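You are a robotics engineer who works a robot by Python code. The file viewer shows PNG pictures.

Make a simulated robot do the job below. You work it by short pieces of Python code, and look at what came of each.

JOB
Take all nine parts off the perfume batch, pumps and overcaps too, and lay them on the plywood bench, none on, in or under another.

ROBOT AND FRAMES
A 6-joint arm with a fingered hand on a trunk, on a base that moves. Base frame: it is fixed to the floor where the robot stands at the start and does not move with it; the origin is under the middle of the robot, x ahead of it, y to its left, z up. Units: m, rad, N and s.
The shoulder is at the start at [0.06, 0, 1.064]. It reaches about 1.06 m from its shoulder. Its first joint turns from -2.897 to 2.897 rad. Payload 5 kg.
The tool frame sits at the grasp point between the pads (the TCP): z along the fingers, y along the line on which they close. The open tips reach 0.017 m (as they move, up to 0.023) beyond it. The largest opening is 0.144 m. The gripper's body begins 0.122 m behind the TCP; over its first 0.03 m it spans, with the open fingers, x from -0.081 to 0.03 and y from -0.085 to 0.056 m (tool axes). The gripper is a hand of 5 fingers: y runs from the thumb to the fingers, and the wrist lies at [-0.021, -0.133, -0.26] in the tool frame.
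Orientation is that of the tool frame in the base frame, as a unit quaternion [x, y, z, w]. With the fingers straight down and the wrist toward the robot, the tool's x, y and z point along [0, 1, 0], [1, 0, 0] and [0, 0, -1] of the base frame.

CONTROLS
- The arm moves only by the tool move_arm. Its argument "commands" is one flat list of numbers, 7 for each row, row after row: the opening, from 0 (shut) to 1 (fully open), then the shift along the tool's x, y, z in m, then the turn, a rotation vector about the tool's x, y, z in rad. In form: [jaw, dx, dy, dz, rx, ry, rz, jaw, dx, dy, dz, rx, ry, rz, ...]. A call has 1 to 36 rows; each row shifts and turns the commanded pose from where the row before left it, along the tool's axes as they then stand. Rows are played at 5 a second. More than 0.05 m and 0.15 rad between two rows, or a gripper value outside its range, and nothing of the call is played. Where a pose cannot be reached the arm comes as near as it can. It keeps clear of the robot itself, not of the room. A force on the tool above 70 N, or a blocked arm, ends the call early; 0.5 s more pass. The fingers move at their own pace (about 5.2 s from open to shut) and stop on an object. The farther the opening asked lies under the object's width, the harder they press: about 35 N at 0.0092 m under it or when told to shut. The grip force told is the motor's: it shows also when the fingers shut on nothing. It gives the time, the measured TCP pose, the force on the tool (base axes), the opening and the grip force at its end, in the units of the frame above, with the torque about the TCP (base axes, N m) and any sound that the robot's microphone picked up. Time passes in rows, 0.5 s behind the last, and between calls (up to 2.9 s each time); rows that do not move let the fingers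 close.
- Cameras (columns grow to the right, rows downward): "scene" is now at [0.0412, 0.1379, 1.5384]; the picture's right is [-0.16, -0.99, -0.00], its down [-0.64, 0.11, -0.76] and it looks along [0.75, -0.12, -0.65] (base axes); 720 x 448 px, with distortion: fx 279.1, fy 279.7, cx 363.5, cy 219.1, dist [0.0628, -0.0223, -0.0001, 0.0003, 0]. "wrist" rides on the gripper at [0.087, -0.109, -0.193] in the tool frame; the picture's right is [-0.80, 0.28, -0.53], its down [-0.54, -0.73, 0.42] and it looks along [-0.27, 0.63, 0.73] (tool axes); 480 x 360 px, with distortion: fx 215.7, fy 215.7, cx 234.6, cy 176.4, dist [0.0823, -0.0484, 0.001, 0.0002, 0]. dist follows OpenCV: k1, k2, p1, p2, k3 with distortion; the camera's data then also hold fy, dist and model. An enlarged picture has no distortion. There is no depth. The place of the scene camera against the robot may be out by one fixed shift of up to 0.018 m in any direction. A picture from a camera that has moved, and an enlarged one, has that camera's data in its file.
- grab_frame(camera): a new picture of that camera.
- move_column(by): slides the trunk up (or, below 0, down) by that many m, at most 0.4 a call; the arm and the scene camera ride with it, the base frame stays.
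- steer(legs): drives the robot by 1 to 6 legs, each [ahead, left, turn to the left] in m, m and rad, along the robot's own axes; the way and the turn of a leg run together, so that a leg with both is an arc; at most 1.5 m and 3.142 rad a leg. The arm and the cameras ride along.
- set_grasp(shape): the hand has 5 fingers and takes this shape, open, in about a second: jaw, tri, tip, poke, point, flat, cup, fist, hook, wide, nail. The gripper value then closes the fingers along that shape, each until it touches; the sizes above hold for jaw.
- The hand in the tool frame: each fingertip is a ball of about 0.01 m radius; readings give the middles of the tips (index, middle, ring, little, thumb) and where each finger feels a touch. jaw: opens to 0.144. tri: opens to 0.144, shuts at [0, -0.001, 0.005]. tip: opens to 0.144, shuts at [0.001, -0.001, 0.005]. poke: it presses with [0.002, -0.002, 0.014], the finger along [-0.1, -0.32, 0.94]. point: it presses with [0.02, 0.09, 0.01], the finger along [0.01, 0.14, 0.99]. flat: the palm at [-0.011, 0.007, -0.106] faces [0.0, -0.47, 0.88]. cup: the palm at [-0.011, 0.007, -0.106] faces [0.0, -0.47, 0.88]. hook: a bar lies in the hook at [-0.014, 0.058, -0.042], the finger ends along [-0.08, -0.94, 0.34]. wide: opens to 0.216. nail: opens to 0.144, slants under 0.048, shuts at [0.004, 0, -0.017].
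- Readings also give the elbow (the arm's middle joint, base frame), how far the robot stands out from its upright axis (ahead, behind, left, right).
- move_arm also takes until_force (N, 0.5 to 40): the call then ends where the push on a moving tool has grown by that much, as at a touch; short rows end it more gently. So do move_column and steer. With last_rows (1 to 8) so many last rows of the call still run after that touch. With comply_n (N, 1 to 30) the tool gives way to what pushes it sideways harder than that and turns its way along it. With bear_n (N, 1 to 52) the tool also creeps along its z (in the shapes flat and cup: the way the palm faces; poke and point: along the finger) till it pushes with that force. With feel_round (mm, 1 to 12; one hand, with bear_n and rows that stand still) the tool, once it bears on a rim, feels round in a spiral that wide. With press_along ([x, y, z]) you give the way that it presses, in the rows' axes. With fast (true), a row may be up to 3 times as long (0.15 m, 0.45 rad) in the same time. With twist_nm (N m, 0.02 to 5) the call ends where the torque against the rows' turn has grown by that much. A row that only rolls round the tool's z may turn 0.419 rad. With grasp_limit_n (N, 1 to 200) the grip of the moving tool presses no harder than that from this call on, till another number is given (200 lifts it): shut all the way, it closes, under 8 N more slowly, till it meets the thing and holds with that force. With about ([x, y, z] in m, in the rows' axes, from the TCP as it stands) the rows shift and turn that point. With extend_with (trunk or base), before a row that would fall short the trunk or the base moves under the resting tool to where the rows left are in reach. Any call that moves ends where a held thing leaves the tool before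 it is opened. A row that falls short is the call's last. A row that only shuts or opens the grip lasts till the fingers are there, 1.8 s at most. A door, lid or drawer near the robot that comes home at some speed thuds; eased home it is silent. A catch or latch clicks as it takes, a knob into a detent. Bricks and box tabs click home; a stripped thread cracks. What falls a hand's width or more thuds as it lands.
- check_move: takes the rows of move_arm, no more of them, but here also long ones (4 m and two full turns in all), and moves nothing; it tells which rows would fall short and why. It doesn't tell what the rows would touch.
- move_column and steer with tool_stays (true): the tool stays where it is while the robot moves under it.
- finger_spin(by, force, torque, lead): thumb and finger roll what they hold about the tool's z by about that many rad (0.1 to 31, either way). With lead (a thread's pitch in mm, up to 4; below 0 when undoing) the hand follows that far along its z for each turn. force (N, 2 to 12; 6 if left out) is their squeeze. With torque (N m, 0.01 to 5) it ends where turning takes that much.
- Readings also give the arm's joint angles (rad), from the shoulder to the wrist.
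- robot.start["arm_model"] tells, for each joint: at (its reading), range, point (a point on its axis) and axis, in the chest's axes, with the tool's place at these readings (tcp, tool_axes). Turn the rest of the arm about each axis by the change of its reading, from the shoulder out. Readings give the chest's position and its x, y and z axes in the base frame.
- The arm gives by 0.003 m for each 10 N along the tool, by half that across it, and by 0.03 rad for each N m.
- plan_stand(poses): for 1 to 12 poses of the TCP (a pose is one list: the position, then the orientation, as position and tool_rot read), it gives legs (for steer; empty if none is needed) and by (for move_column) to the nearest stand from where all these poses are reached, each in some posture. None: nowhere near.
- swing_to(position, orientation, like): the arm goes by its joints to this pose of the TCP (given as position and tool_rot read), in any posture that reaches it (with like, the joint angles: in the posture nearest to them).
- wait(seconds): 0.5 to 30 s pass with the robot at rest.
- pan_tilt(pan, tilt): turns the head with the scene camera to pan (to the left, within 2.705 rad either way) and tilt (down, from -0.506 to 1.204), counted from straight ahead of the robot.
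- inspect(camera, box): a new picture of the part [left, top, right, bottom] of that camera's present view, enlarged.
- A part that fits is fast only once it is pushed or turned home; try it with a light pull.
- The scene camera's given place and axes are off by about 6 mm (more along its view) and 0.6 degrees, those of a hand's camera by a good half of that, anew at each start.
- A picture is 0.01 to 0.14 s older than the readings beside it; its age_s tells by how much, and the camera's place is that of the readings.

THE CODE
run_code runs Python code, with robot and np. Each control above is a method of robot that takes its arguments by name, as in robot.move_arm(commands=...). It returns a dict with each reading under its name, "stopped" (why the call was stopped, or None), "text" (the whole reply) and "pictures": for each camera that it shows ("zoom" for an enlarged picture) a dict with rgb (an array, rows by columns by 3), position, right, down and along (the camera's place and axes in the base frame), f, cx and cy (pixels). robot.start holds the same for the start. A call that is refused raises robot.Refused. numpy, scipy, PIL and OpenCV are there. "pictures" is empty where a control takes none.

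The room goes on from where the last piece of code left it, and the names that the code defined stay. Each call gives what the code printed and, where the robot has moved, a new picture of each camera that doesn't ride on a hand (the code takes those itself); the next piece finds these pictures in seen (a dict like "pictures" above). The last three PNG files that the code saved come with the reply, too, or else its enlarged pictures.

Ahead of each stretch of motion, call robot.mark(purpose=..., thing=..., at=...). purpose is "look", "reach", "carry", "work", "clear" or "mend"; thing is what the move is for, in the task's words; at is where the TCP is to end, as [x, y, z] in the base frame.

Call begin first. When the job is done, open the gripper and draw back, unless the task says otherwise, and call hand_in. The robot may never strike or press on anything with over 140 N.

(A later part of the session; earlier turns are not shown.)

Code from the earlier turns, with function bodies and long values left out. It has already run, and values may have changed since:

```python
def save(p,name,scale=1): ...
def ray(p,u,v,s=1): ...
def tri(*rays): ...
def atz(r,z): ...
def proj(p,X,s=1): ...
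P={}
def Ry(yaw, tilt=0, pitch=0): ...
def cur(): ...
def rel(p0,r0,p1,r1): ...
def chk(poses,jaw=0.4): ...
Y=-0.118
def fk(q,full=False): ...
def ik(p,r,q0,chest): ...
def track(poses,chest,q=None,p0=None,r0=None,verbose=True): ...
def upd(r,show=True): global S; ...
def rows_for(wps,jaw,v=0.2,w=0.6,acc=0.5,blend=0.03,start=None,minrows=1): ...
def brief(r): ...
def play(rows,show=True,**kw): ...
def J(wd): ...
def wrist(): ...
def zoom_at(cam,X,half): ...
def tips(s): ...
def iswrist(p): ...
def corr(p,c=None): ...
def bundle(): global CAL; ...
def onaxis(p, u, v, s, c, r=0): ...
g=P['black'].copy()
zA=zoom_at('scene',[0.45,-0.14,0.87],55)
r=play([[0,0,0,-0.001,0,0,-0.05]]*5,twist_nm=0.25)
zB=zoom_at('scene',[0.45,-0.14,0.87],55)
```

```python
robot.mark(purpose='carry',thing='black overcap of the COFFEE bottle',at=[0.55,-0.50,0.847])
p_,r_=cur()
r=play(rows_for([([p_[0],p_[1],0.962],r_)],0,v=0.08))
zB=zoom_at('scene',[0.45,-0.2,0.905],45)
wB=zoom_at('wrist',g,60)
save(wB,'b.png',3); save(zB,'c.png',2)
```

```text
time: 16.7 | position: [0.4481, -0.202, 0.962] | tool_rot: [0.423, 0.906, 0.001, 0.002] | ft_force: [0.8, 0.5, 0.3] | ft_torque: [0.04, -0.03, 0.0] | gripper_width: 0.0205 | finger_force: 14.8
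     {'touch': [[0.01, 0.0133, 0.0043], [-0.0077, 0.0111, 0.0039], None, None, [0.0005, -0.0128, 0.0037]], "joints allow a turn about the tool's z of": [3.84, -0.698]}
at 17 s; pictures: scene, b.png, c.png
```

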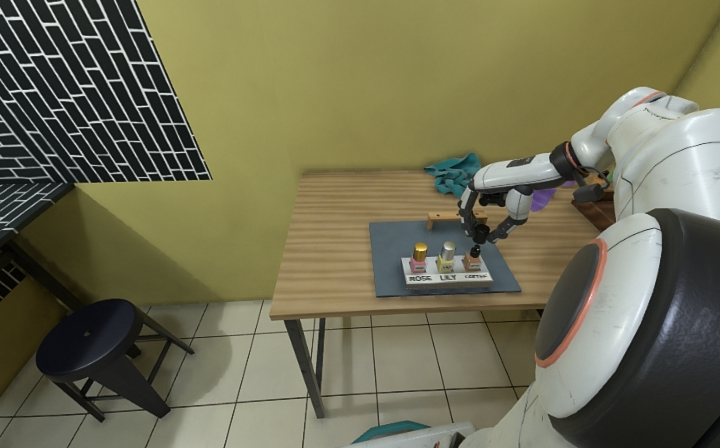

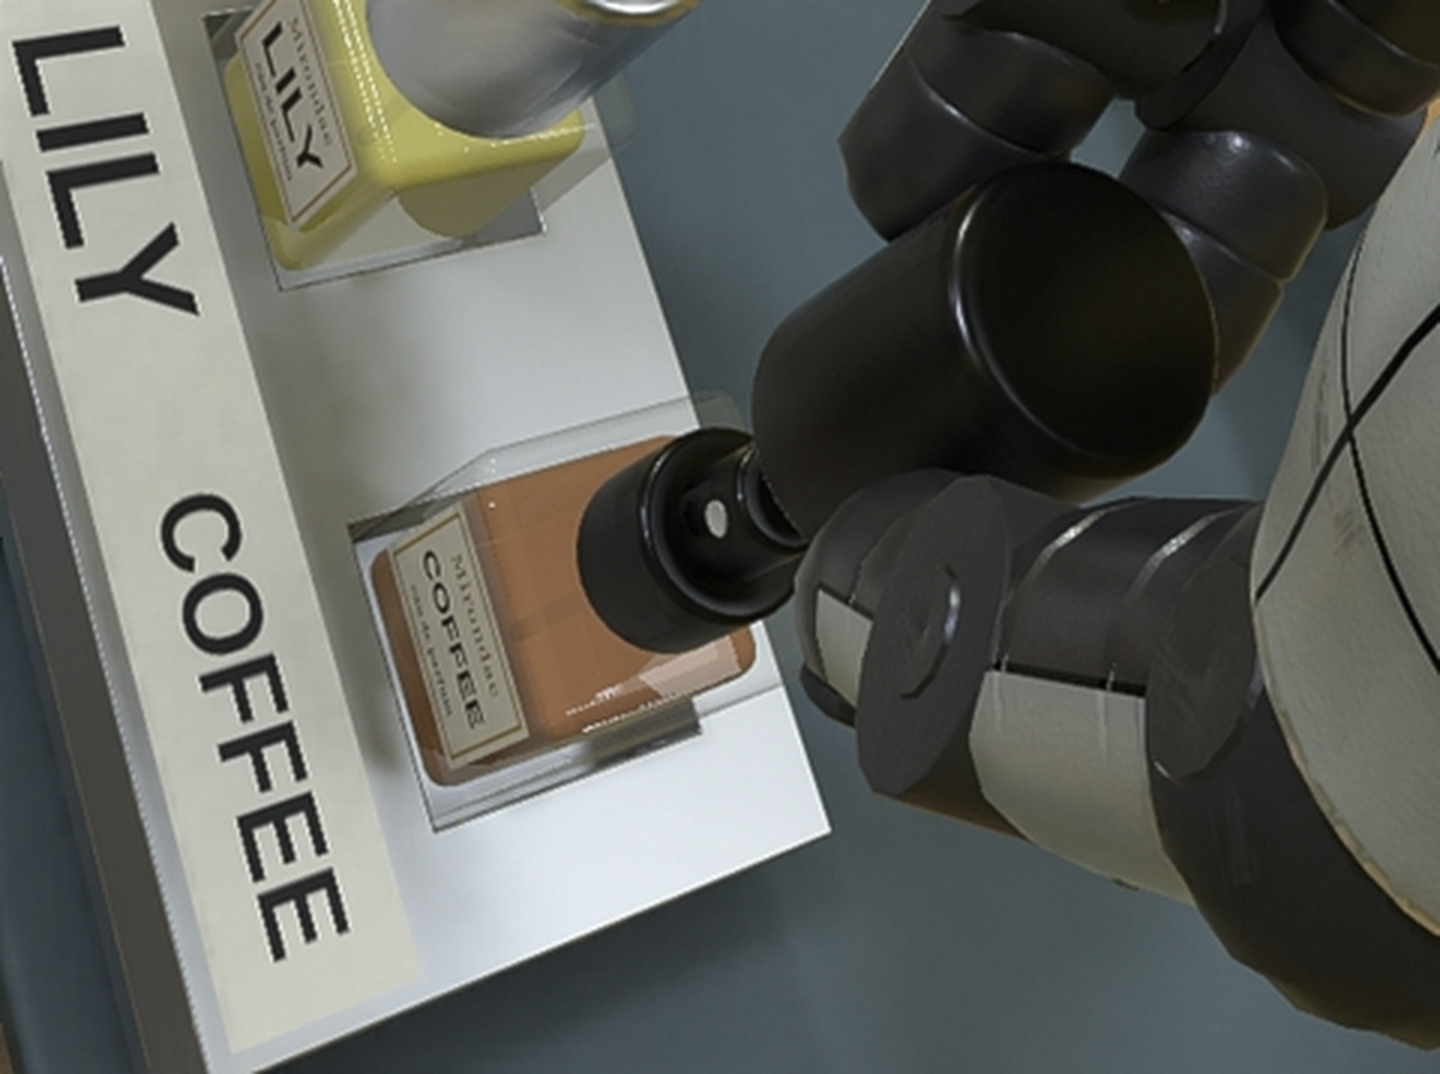

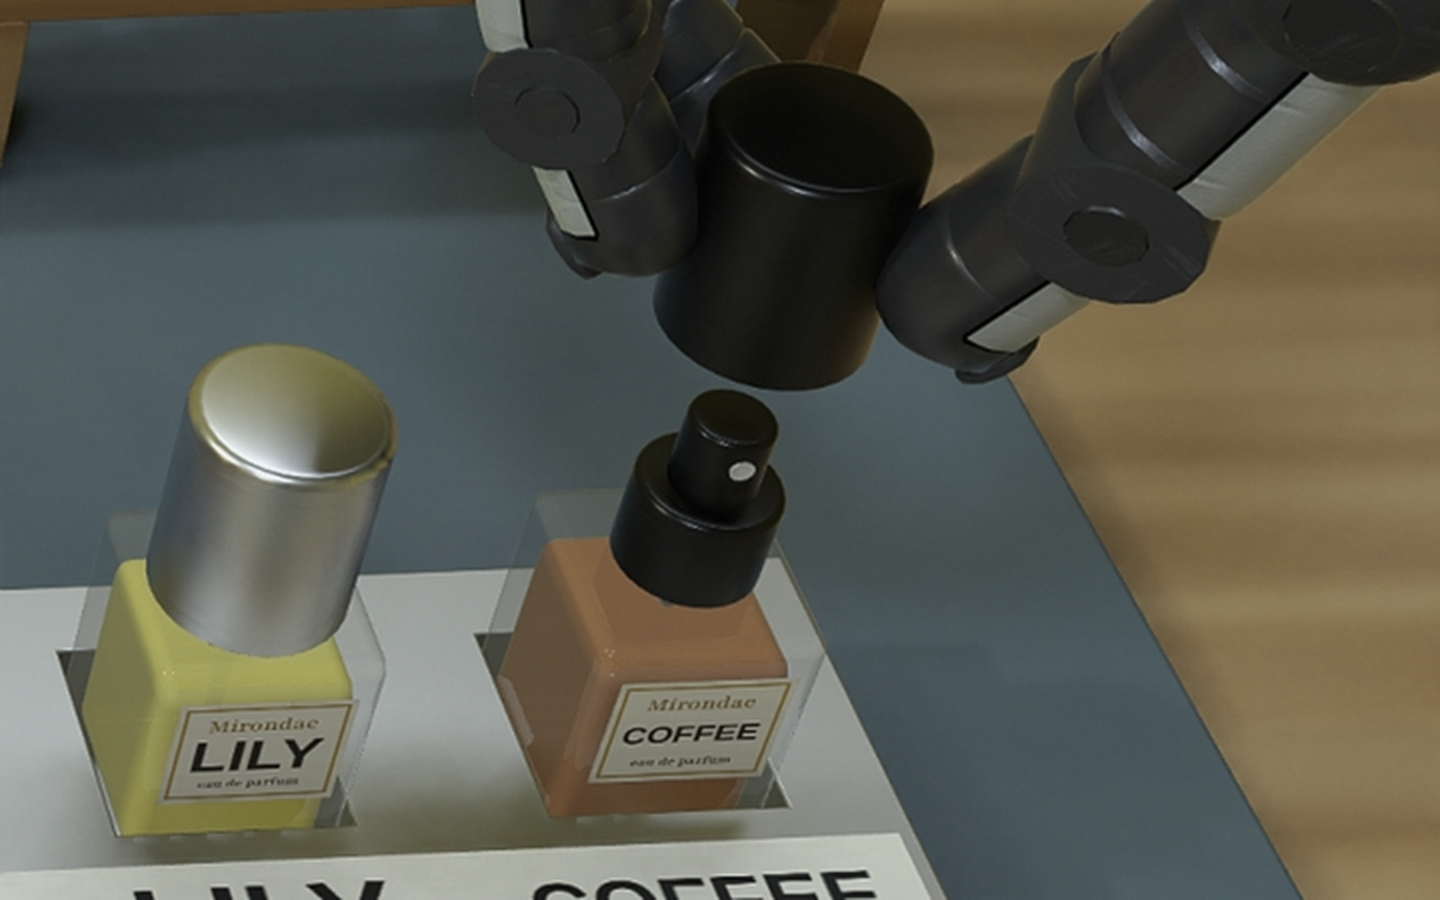

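```python
zP,wP=zB,wB
pl=np.array([0.53,-0.525,0.856])
robot.mark(purpose='carry',thing='black overcap of the COFFEE bottle',at=[0.53,-0.525,0.847])
r=play(rows_for([([0.47,-0.29,0.962],Ry(Y+0.65)),(pl+[0,0,0.06],Ry(Y+0.2)),(pl,Ry(Y+0.2))],0,blend=0.05))
r=play([[0,0,0,0.002,0,0,0]]*9,until_force=2.5)
save(zoom_at('wrist',pl,80),'b.png',2); save(zoom_at('scene',pl,45),'c.png',1.5)
```

```text
time: 20.7 | position: [0.5313, -0.5248, 0.8562] | tool_rot: [0.675, 0.738, 0.001, -0.002] | ft_force: [0.2, -0.8, -0.3] | ft_torque: [-0.03, 0.01, -0.01] | gripper_width: 0.0204 | finger_force: 14.8
     {'touch': [[0.0101, 0.0113, 0.0047], [-0.0058, 0.0118, 0.0043], None, None, [0.0, -0.0131, 0.0033]], "joints allow a turn about the tool's z of": [2.793, -0.524]}
time: 22.9 | position: [0.5321, -0.525, 0.8443] | tool_rot: [0.675, 0.738, 0.002, -0.002] | ft_force: [1.0, -0.8, 1.7] | ft_torque: [-0.03, 0.0, 0.03] | gripper_width: 0.0204 | finger_force: 14.7
     {'stopped': "stopped in row 8: the force on the tool changed by as much as was asked; the commanded pose now lies on the row's line, as far along as the tool got", 'touch': [[0.009, 0.0121, 0.0063], [-0.0079, 0.0104, 0.0049], None, None, [-0.0005, -0.0139, 0.0035]], "joints allow a turn about the tool's z of": [2.793, -0.524], 'stopped in row 8': "the force on the tool changed by as much as was asked; the commanded pose now lies on the row's line, as far along as the tool got"}
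at 23 s; pictures: scene, b.png, c.png
```

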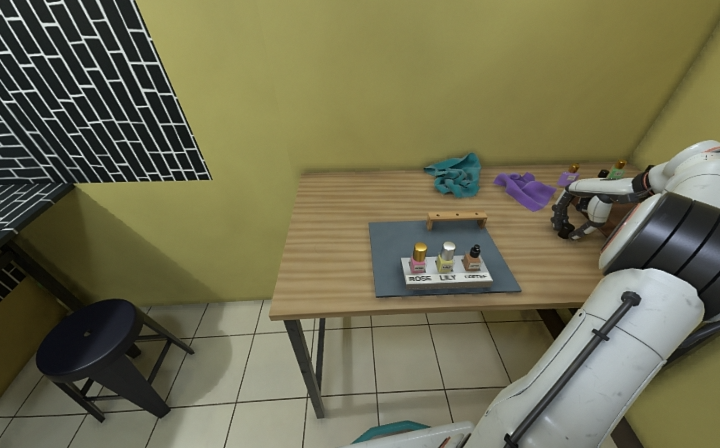

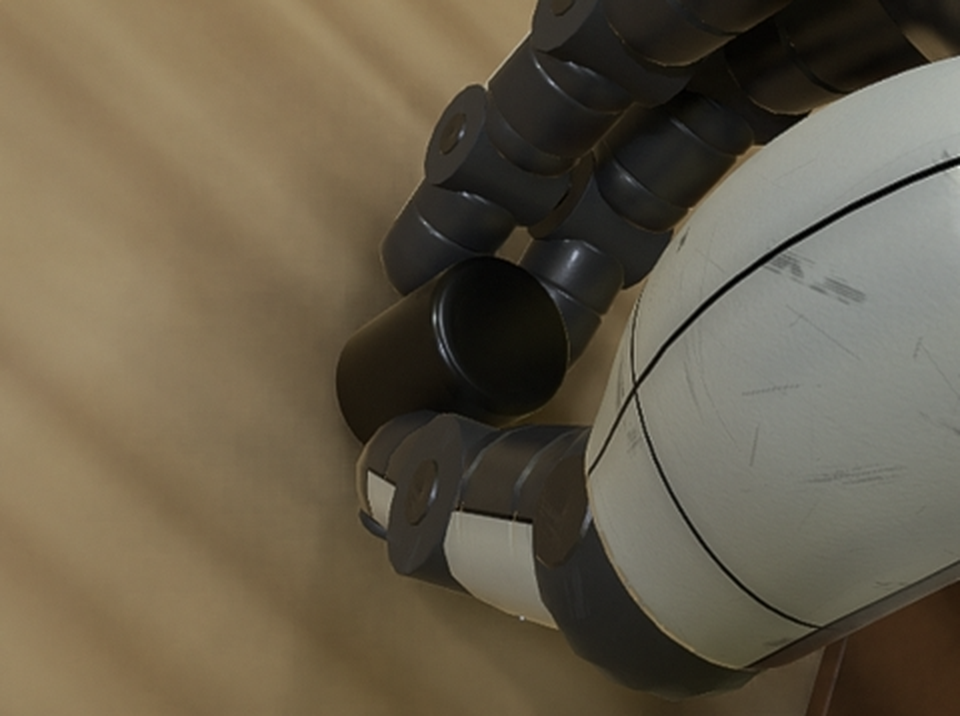

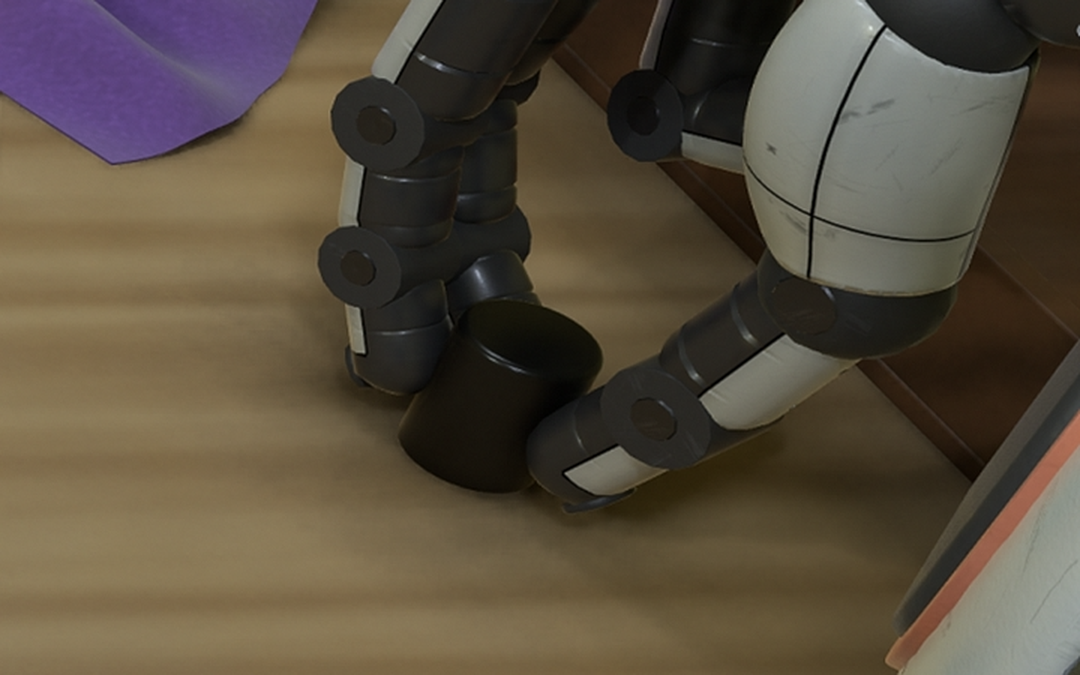

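```python
robot.mark(purpose='clear',thing='black overcap of the COFFEE bottle',at=[0.532,-0.525,0.845])
r=play([[J(0.046),0,0,0,0,0,0]])
g=P['silver'].copy(); g[2]=0.912; g[:2]+=[0.0005,-0.0005]
robot.mark(purpose='reach',thing='silver overcap of the LILY bottle',at=[float(x) for x in g])
p_,r_=cur()
r=play(rows_for([([p_[0],p_[1],0.92],r_),([0.47,-0.28,0.965],Ry(Y+0.05)),([g[0],g[1],0.97],Ry(Y)),([g[0],g[1],0.94],Ry(Y))],J(0.046),blend=0.04))
r=play(rows_for([(g,Ry(Y))],J(0.042),v=0.1))
save(zoom_at('wrist',g,60),'b.png',2); save(zoom_at('scene',g-[0,0,0.02],45),'c.png',1.5)
```

```text
time: 24.6 | position: [0.5322, -0.5248, 0.8439] | tool_rot: [0.675, 0.738, 0.001, -0.003] | ft_force: [0.0, -0.3, -0.3] | ft_torque: [0.01, -0.02, -0.01] | gripper_width: 0.0472 | finger_force: 0.1
     {'mean force': [-0.05, -0.17, 0.28], "joints allow a turn about the tool's z of": [2.793, -0.524]}
time: 28.7 | position: [0.4584, -0.1383, 0.9382] | tool_rot: [0.749, 0.663, -0.003, 0.002] | ft_force: [0.4, 0.3, -0.4] | ft_torque: [0.02, 0.0, 0.0] | gripper_width: 0.0473 | finger_force: 0.1
     {"joints allow a turn about the tool's z of": [4.189, -1.745]}
time: 29.8 | position: [0.457, -0.1376, 0.9104] | tool_rot: [0.748, 0.664, 0.001, 0.001] | ft_force: [0.1, -0.1, 0.0] | ft_torque: [0.03, 0.0, -0.01] | gripper_width: 0.0403 | finger_force: 0.0
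     {"joints allow a turn about the tool's z of": [0.175, -1.745]}
at 30 s; pictures: scene, b.png, c.png
```

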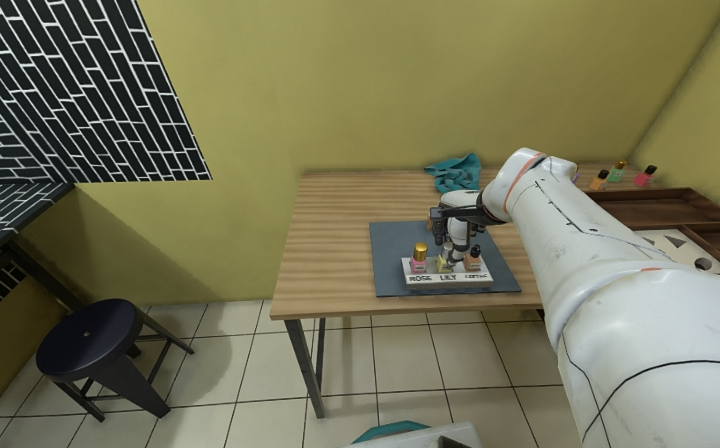

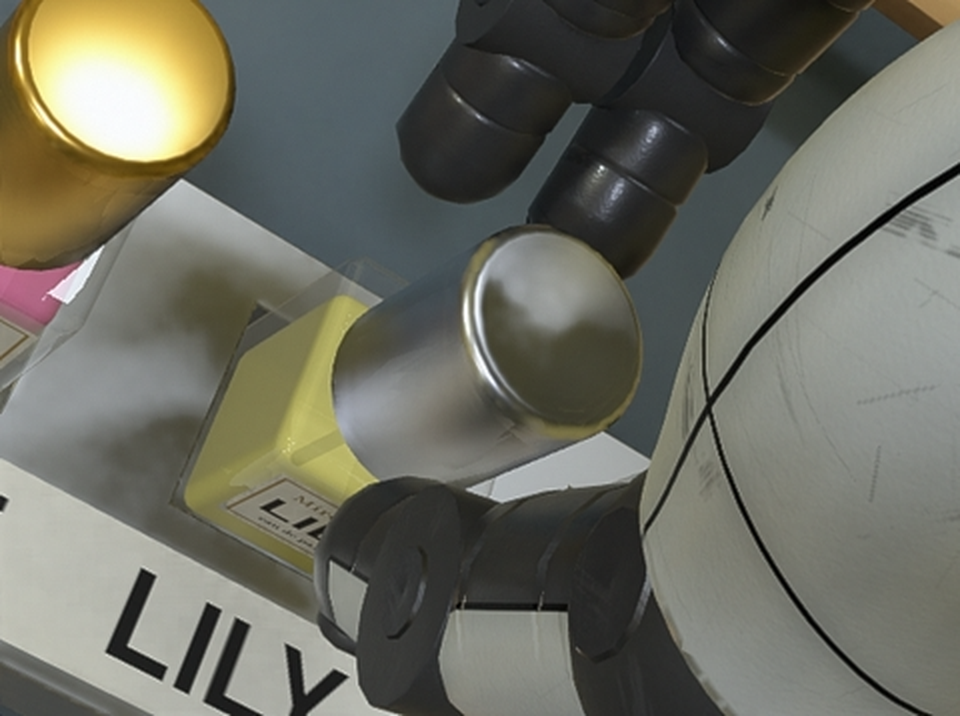

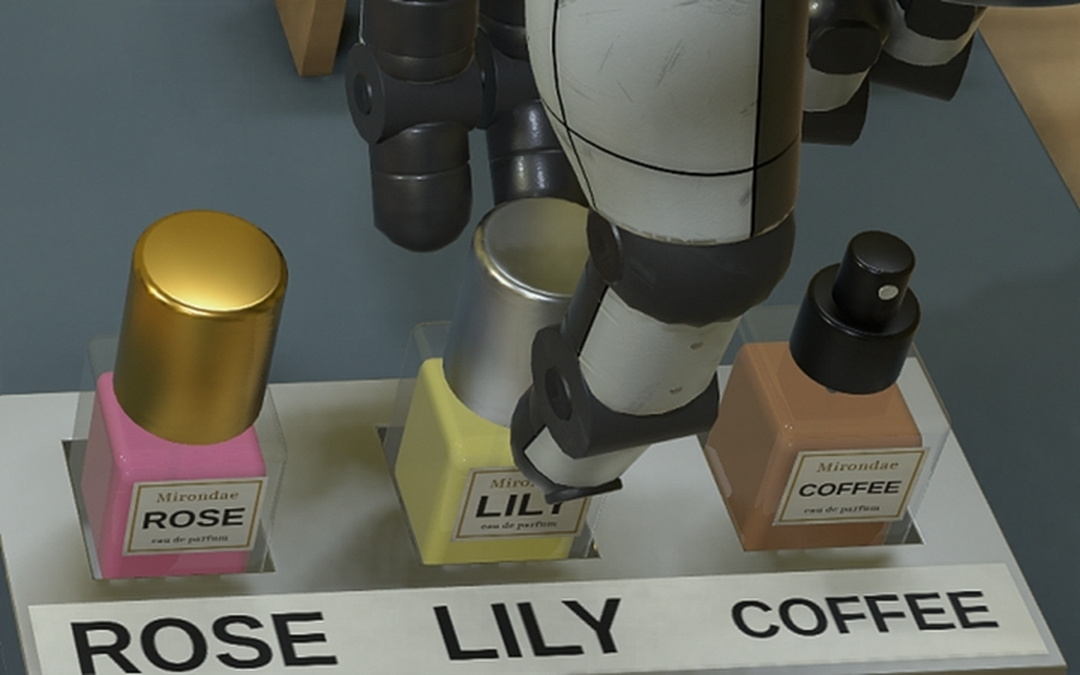

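```python
r=play([[0,0,0,0,0,0,0]],grasp_limit_n=15)
robot.mark(purpose='work',thing='silver overcap of the LILY bottle',at=[float(g[0]),float(g[1]),0.916])
r=play([[0,0,0,0,0,0,-0.05]]*6+[[0,0,0,-0.001,0,0,-0.05]]*5,twist_nm=0.3)
save(zoom_at('wrist',g,60),'b.png',2); save(zoom_at('scene',g-[0,0,0.02],45),'c.png',1.5)
```

```text
time: 31.7 | position: [0.457, -0.1376, 0.9104] | tool_rot: [0.748, 0.663, 0.002, 0.0] | ft_force: [-0.2, -0.2, -1.0] | ft_torque: [0.02, -0.02, 0.0] | gripper_width: 0.0204 | finger_force: 10.6
     {'mean force': [0.15, 0.01, 0.22], 'touch': [[0.0082, 0.0094, 0.005], [-0.0082, 0.0127, 0.0047], None, None, [0.0002, -0.0137, 0.0046]], "joints allow a turn about the tool's z of": [0.175, -1.745]}
time: 34.8 | position: [0.4557, -0.1353, 0.917] | tool_rot: [0.54, 0.842, 0.003, -0.001] | ft_force: [-0.4, 0.6, 0.0] | ft_torque: [-0.01, 0.0, 0.04] | gripper_width: 0.0182 | finger_force: 11.0
     {'touch': [[0.0062, 0.0093, 0.0059], [-0.0081, 0.0128, 0.0055], None, None, [-0.003, -0.014, 0.0046]], "joints allow a turn about the tool's z of": [0.698, -1.222], 'heard': 'pop'}
at 35 s; pictures: scene, b.png, c.png
```

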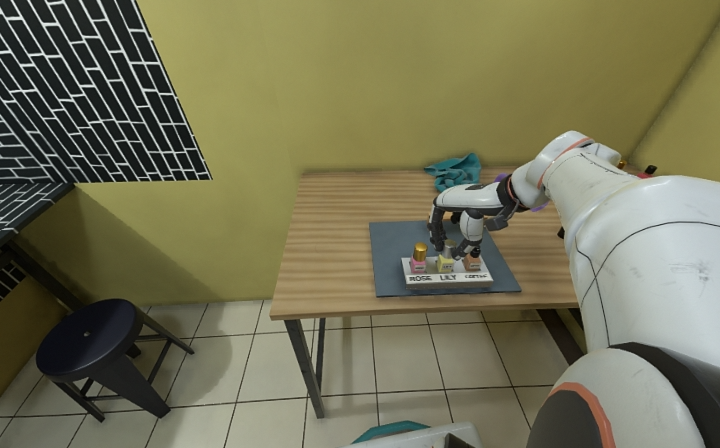

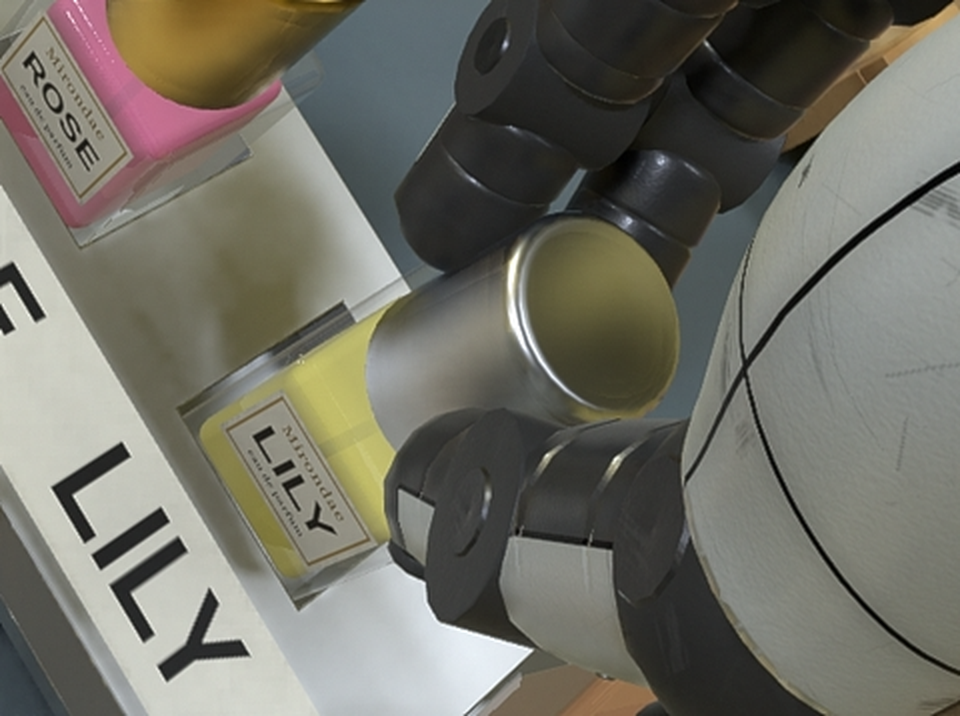

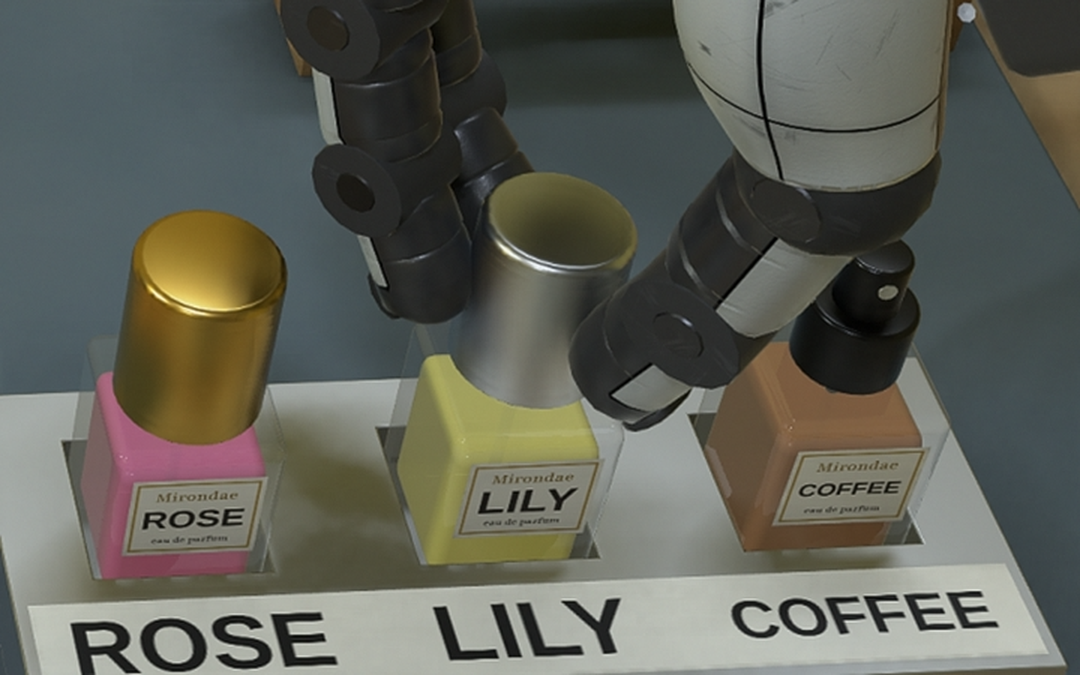

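```python
robot.mark(purpose='carry',thing='silver overcap of the LILY bottle',at=[0.54,-0.455,0.844])
p_,r_=cur()
r=play(rows_for([([p_[0],p_[1],0.962],r_)],0,v=0.08))
save(zoom_at('wrist',g,60),'b.png',2); save(zoom_at('scene',g,45),'c.png',1.5)
```

```text
time: 36.1 | position: [0.4549, -0.1359, 0.9624] | tool_rot: [0.54, 0.842, 0.002, 0.0] | ft_force: [-0.1, 0.3, -0.8] | ft_torque: [-0.01, -0.02, 0.02] | gripper_width: 0.019 | finger_force: 10.3
     {'touch': [[0.0081, 0.0086, 0.006], [-0.0078, 0.0113, 0.0053], None, None, [-0.0013, -0.0139, 0.0042]], "joints allow a turn about the tool's z of": [3.665, -1.222]}
at 36 s; pictures: scene, b.png, c.png
```

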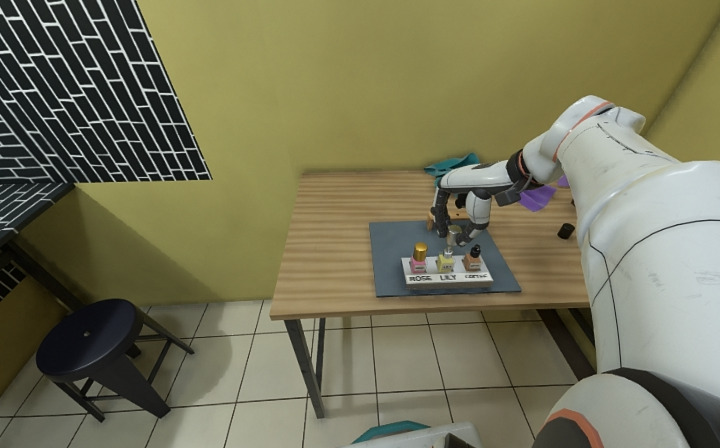

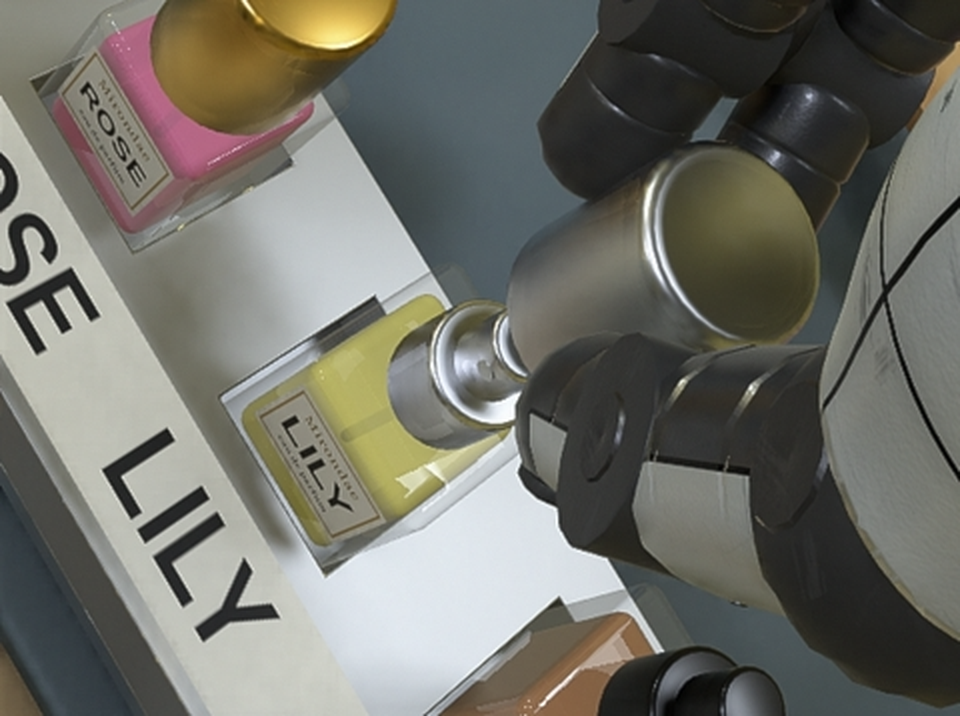

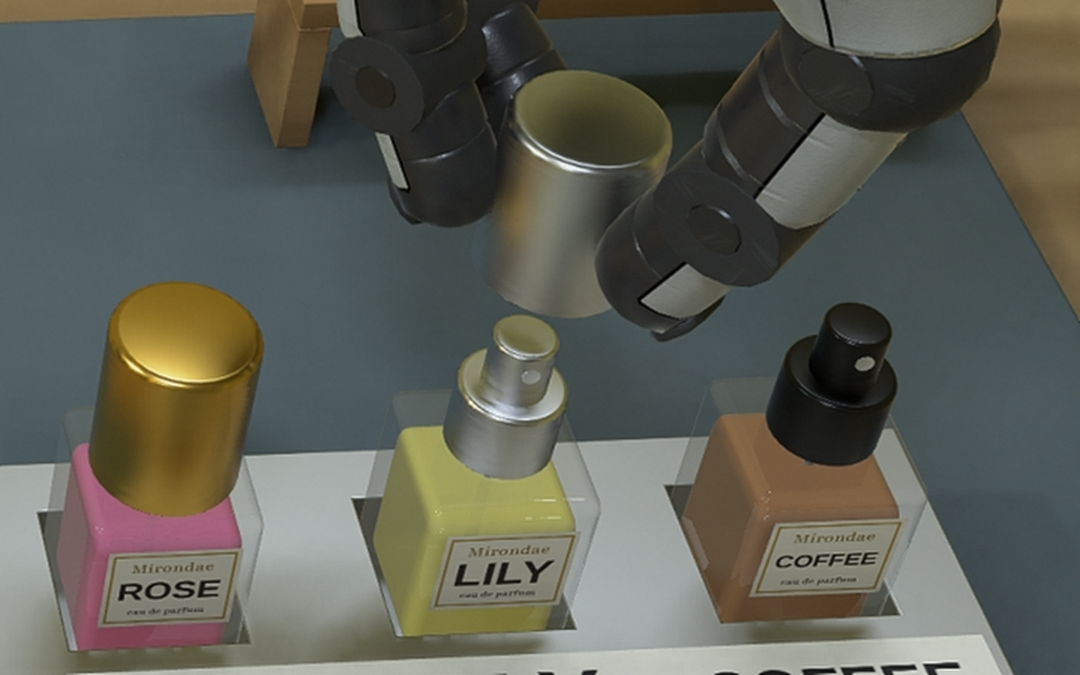

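```python
wL=zoom_at('wrist',[0.456,-0.137,0.88],45); zL=zoom_at('scene',[0.452,-0.17,0.89],40)
pl=np.array([0.54,-0.452,0.850])
r=play(rows_for([([0.47,-0.28,0.964],Ry(Y+0.4)),(pl+[0,0,0.065],Ry(Y+0.15)),(pl,Ry(Y+0.15))],0,blend=0.05))
r=play([[0,0,0,0.002,0,0,0]]*7,until_force=2.5)
assert r['stopped']
robot.mark(purpose='clear',thing='silver overcap of the LILY bottle',at=list(r['position']))
r=play([[J(0.046),0,0,0,0,0,0]])
save(zoom_at('scene',pl,45),'a.png',1.5)
g=P['gold'].copy(); g[2]=0.912; g[:2]+=[0.0003,-0.0008]
robot.mark(purpose='reach',thing='gold overcap of the ROSE bottle',at=[float(x) for x in g])
p_,r_=cur()
r=play(rows_for([([p_[0],p_[1],0.92],r_),([0.48,-0.27,0.965],Ry(Y+0.05)),([g[0],g[1],0.97],Ry(Y)),([g[0],g[1],0.94],Ry(Y))],J(0.046),blend=0.04))
r=play(rows_for([(g,Ry(Y))],J(0.042),v=0.1))
save(zoom_at('wrist',g,60),'b.png',2); save(zoom_at('scene',g-[0,0,0.02],45),'c.png',1.5)
```

```text
time: 39.6 | position: [0.5415, -0.4509, 0.8515] | tool_rot: [0.694, 0.72, -0.001, 0.0] | ft_force: [0.6, 0.3, -0.5] | ft_torque: [-0.01, -0.02, 0.02] | gripper_width: 0.0192 | finger_force: 10.5
     {'touch': [[0.0081, 0.0094, 0.0048], [-0.008, 0.0117, 0.0058], None, None, [-0.0001, -0.0144, 0.0044]], "joints allow a turn about the tool's z of": [0.698, -1.047]}
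time: 41.3 | position: [0.5415, -0.4505, 0.8438] | tool_rot: [0.694, 0.72, -0.001, 0.0] | ft_force: [-0.5, 0.1, 0.5] | ft_torque: [-0.01, -0.01, -0.01] | gripper_width: 0.0183 | finger_force: 13.2
     {'stopped': "stopped in row 6: the force on the tool changed by as much as was asked; the commanded pose now lies on the row's line, as far along as the tool got", 'touch': [[0.0082, 0.0086, 0.0061], [-0.0069, 0.0121, 0.0058], None, None, [0.0009, -0.0142, 0.0042]], "joints allow a turn about the tool's z of": [0.698, -1.047], 'stopped in row 6': "the force on the tool changed by as much as was asked; the commanded pose now lies on the row's line, as far along as the tool got"}
time: 43.0 | position: [0.5416, -0.4504, 0.8434] | tool_rot: [0.694, 0.72, 0.0, 0.0] | ft_force: [-0.1, 0.3, 0.1] | ft_torque: [-0.01, -0.02, 0.02] | gripper_width: 0.0461 | finger_force: 0.1
     {'mean force': [-0.05, 0.04, 0.29], "joints allow a turn about the tool's z of": [0.698, -1.047]}
time: 46.5 | position: [0.4654, -0.074, 0.9385] | tool_rot: [0.747, 0.664, 0.001, 0.001] | ft_force: [0.0, 0.2, 0.0] | ft_torque: [0.0, -0.02, 0.0] | gripper_width: 0.0461 | finger_force: 0.1
     {"joints allow a turn about the tool's z of": [4.014, -1.92]}
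time: 48.0 | position: [0.4645, -0.0741, 0.9111] | tool_rot: [0.748, 0.664, -0.002, -0.001] | ft_force: [0.9, 0.4, -0.2] | ft_torque: [0.01, 0.01, 0.0] | gripper_width: 0.0416 | finger_force: 0.1
     {"joints allow a turn about the tool's z of": [0.0, -1.92]}
at 48 s; pictures: scene, a.png, b.png, c.png
```

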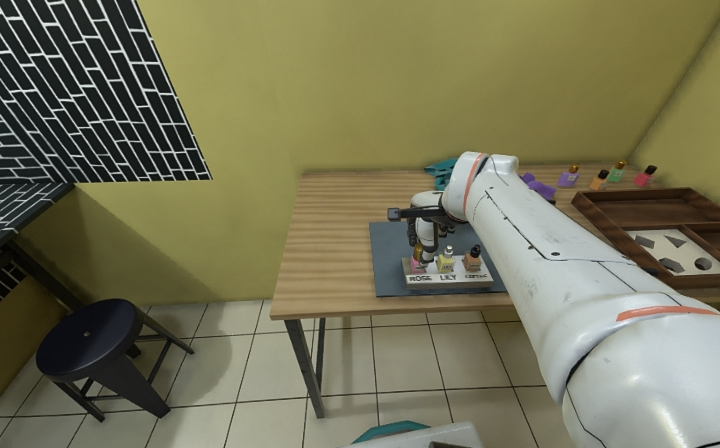

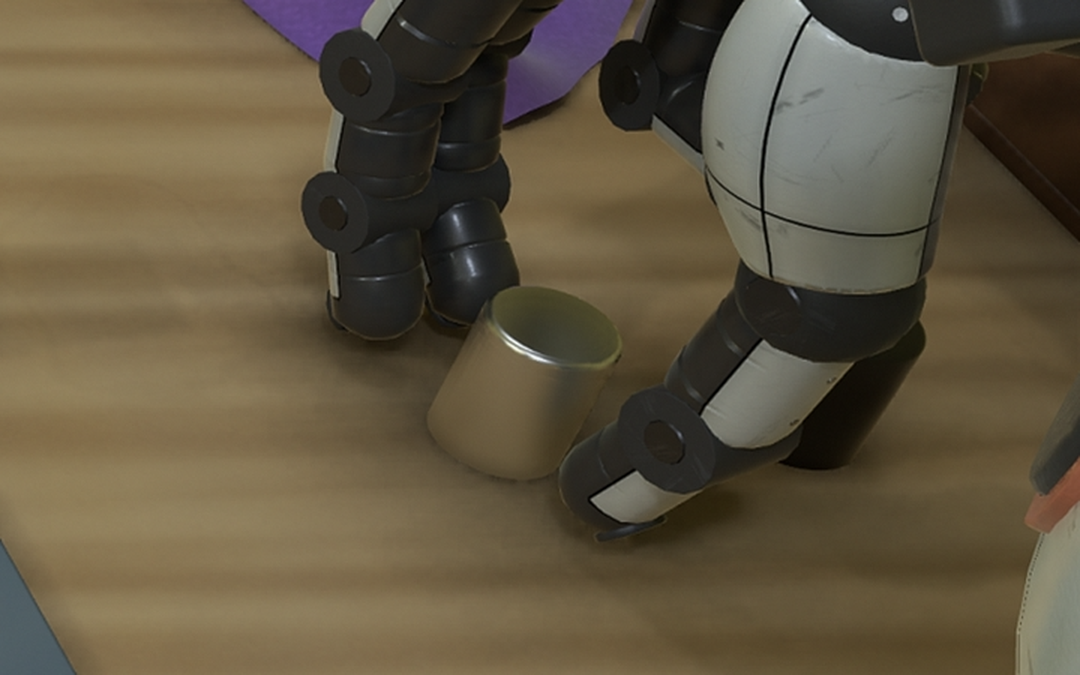

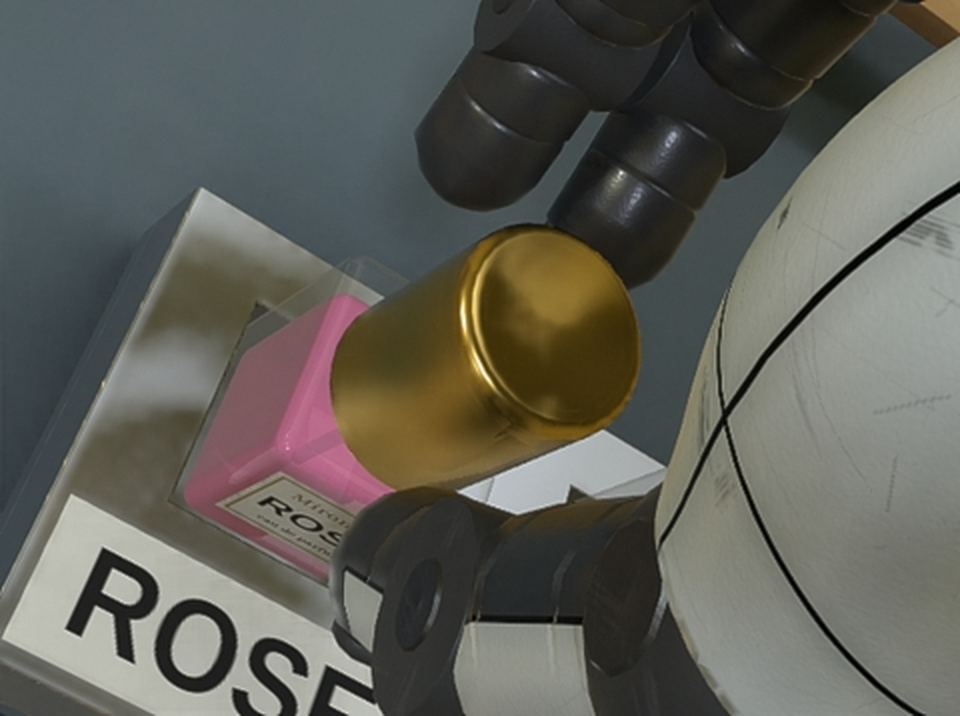

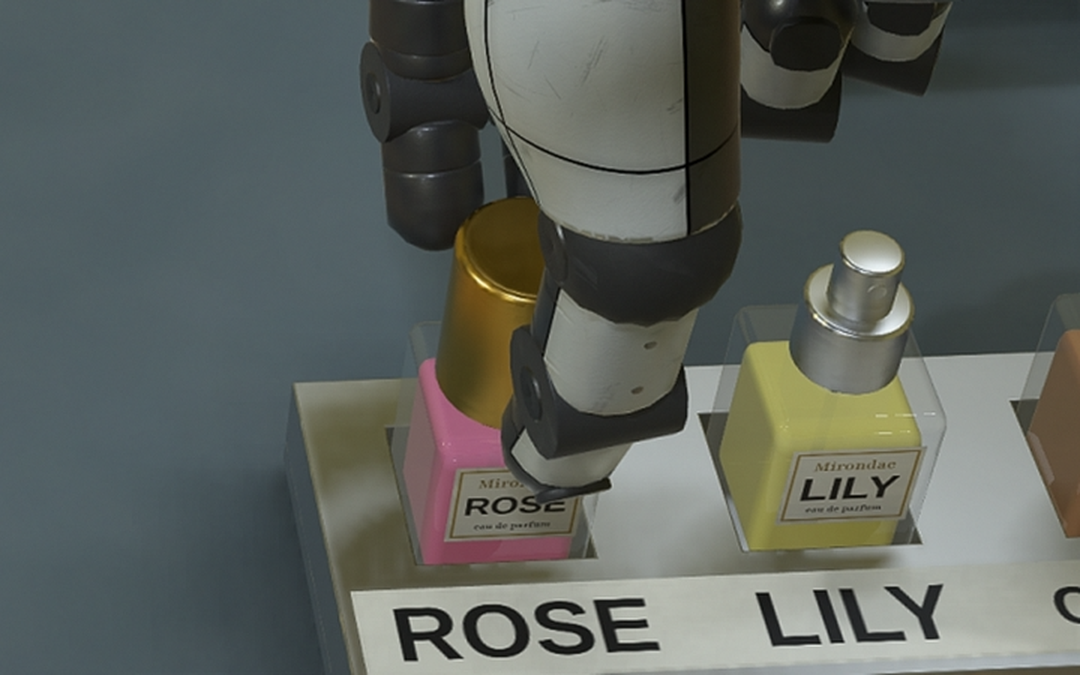

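```python
r=play([[0,0,0,0,0,0,0]],grasp_limit_n=15)
robot.mark(purpose='work',thing='gold overcap of the ROSE bottle',at=[float(g[0]),float(g[1]),0.916])
r=play([[0,0,0,0,0,0,-0.05]]*6+[[0,0,0,-0.001,0,0,-0.05]]*5,twist_nm=0.3)
if r.get('heard')=='pop':
    robot.mark(purpose='carry',thing='gold overcap of the ROSE bottle',at=[0.548,-0.382,0.844])
    p_,r_=cur()
    r=play(rows_for([([p_[0],p_[1],0.962],r_)],0,v=0.08))
save(zoom_at('wrist',g,60),'b.png',2); save(zoom_at('scene',g,45),'c.png',1.5)
```

```text
time: 49.9 | position: [0.4644, -0.074, 0.9113] | tool_rot: [0.748, 0.664, -0.002, -0.001] | ft_force: [-0.9, 0.0, 0.5] | ft_torque: [0.01, 0.0, 0.03] | gripper_width: 0.0181 | finger_force: 11.5
     {'mean force': [-0.02, -0.17, 0.09], 'touch': [[0.0076, 0.0125, 0.0071], [-0.0078, 0.0102, 0.0052], None, None, [0.0001, -0.0136, 0.0042]], "joints allow a turn about the tool's z of": [0.0, -1.92]}
time: 52.9 | position: [0.4636, -0.0743, 0.9162] | tool_rot: [0.541, 0.841, -0.001, 0.004] | ft_force: [0.0, 0.4, -0.2] | ft_torque: [0.02, 0.0, -0.01] | gripper_width: 0.0175 | finger_force: 15.1
     {'touch': [[0.008, 0.0116, 0.0056], [-0.0093, 0.0106, 0.0061], None, None, [-0.0011, -0.0149, 0.0039]], "joints allow a turn about the tool's z of": [0.524, -1.396], 'heard': 'pop'}
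time: 54.0 | position: [0.4636, -0.0744, 0.9632] | tool_rot: [0.543, 0.84, -0.002, -0.001] | ft_force: [-0.2, 0.8, 0.2] | ft_torque: [0.02, 0.0, 0.0] | gripper_width: 0.0173 | finger_force: 15.1
     {'touch': [[0.008, 0.0113, 0.0063], [-0.0092, 0.0108, 0.006], None, None, [-0.0013, -0.0136, 0.0039]], "joints allow a turn about the tool's z of": [0.524, -1.222]}
at 54 s; pictures: scene, b.png, c.png
```

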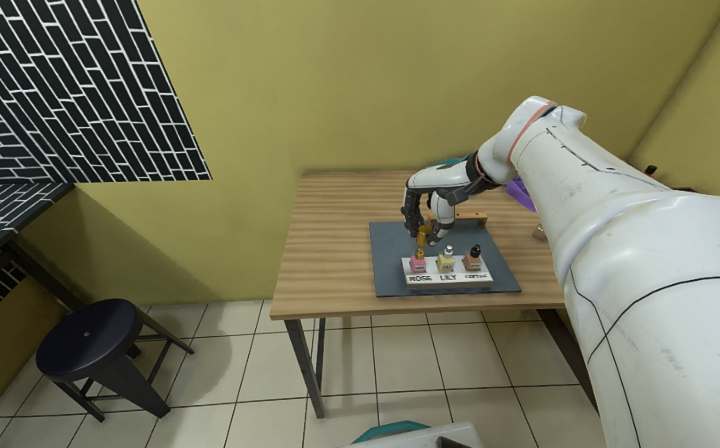

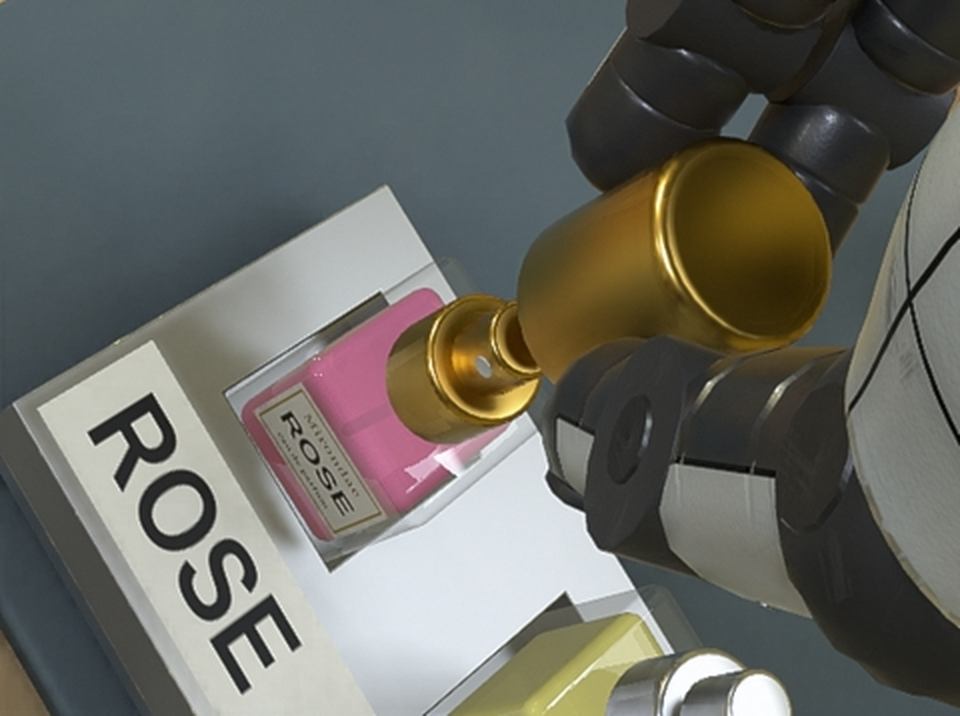

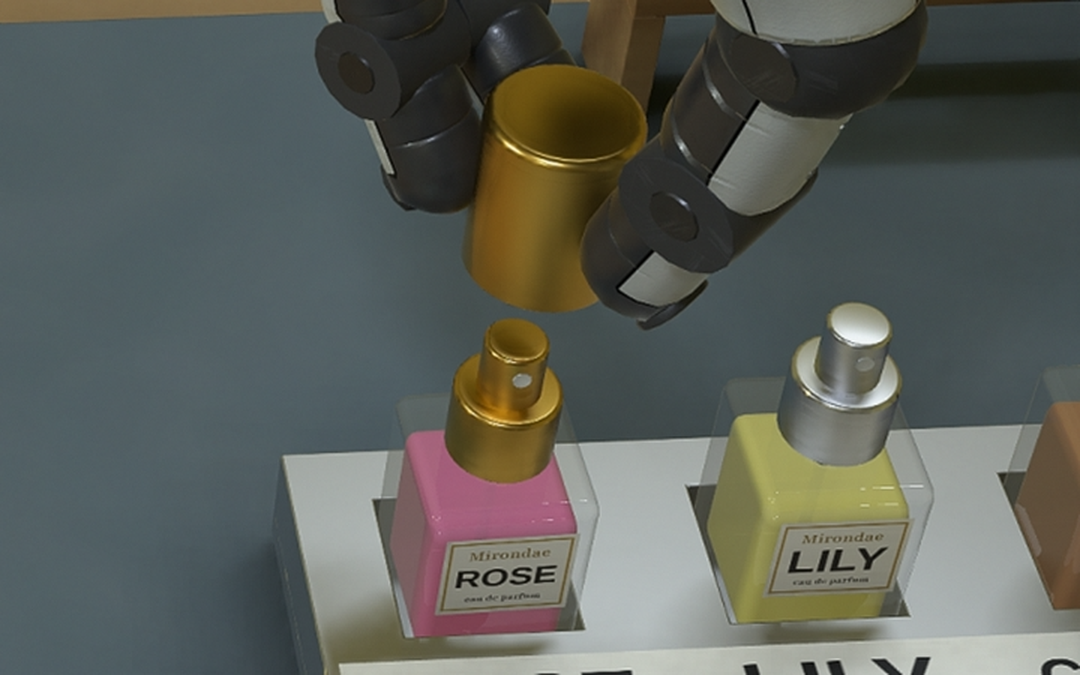

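```python
pl=np.array([0.547,-0.381,0.850])
r=play(rows_for([([0.475,-0.25,0.964],Ry(Y+0.35)),(pl+[0,0,0.075],Ry(Y+0.1)),(pl,Ry(Y+0.1))],0,blend=0.05))
r=play([[0,0,0,0.002,0,0,0]]*7,until_force=2.5)
assert r['stopped']
robot.mark(purpose='clear',thing='gold overcap of the ROSE bottle',at=list(r['position']))
r=play([[J(0.046),0,0,0,0,0,0]])
save(zoom_at('scene',pl+[0,-0.06,0],60),'a.png',1.5)
zQ=zoom_at('scene',[0.456,-0.137,0.885],45); save(zQ,'c.png',2); save(wL,'b.png',3)
```

```text
time: 57.7 | position: [0.5479, -0.3795, 0.85] | tool_rot: [0.711, 0.704, -0.001, 0.0] | ft_force: [0.5, 0.4, -0.4] | ft_torque: [0.01, -0.02, 0.01] | gripper_width: 0.0172 | finger_force: 15.0
     {'touch': [[0.0079, 0.0119, 0.0055], [-0.0073, 0.0105, 0.0063], None, None, [0.0003, -0.0144, 0.0036]], "joints allow a turn about the tool's z of": [0.524, -1.396]}
time: 59.2 | position: [0.5478, -0.38, 0.8427] | tool_rot: [0.711, 0.704, -0.001, 0.0] | ft_force: [0.3, 1.1, 0.7] | ft_torque: [0.01, -0.03, 0.01] | gripper_width: 0.0172 | finger_force: 14.4
     {'stopped': "stopped in row 5: the force on the tool changed by as much as was asked; the commanded pose now lies on the row's line, as far along as the tool got", 'touch': [[0.0075, 0.0115, 0.0061], [-0.0081, 0.0106, 0.0047], None, None, [-0.0001, -0.0141, 0.0029]], "joints allow a turn about the tool's z of": [0.524, -1.396], 'stopped in row 5': "the force on the tool changed by as much as was asked; the commanded pose now lies on the row's line, as far along as the tool got"}
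time: 60.9 | position: [0.5478, -0.3801, 0.8425] | tool_rot: [0.711, 0.704, -0.001, 0.0] | ft_force: [-0.1, 0.1, 0.0] | ft_torque: [0.0, 0.02, -0.01] | gripper_width: 0.0446 | finger_force: 0.1
     {'mean force': [0.09, 0.07, 0.24], "joints allow a turn about the tool's z of": [0.524, -1.396]}
at 61 s; pictures: scene, a.png, c.png, b.png
```

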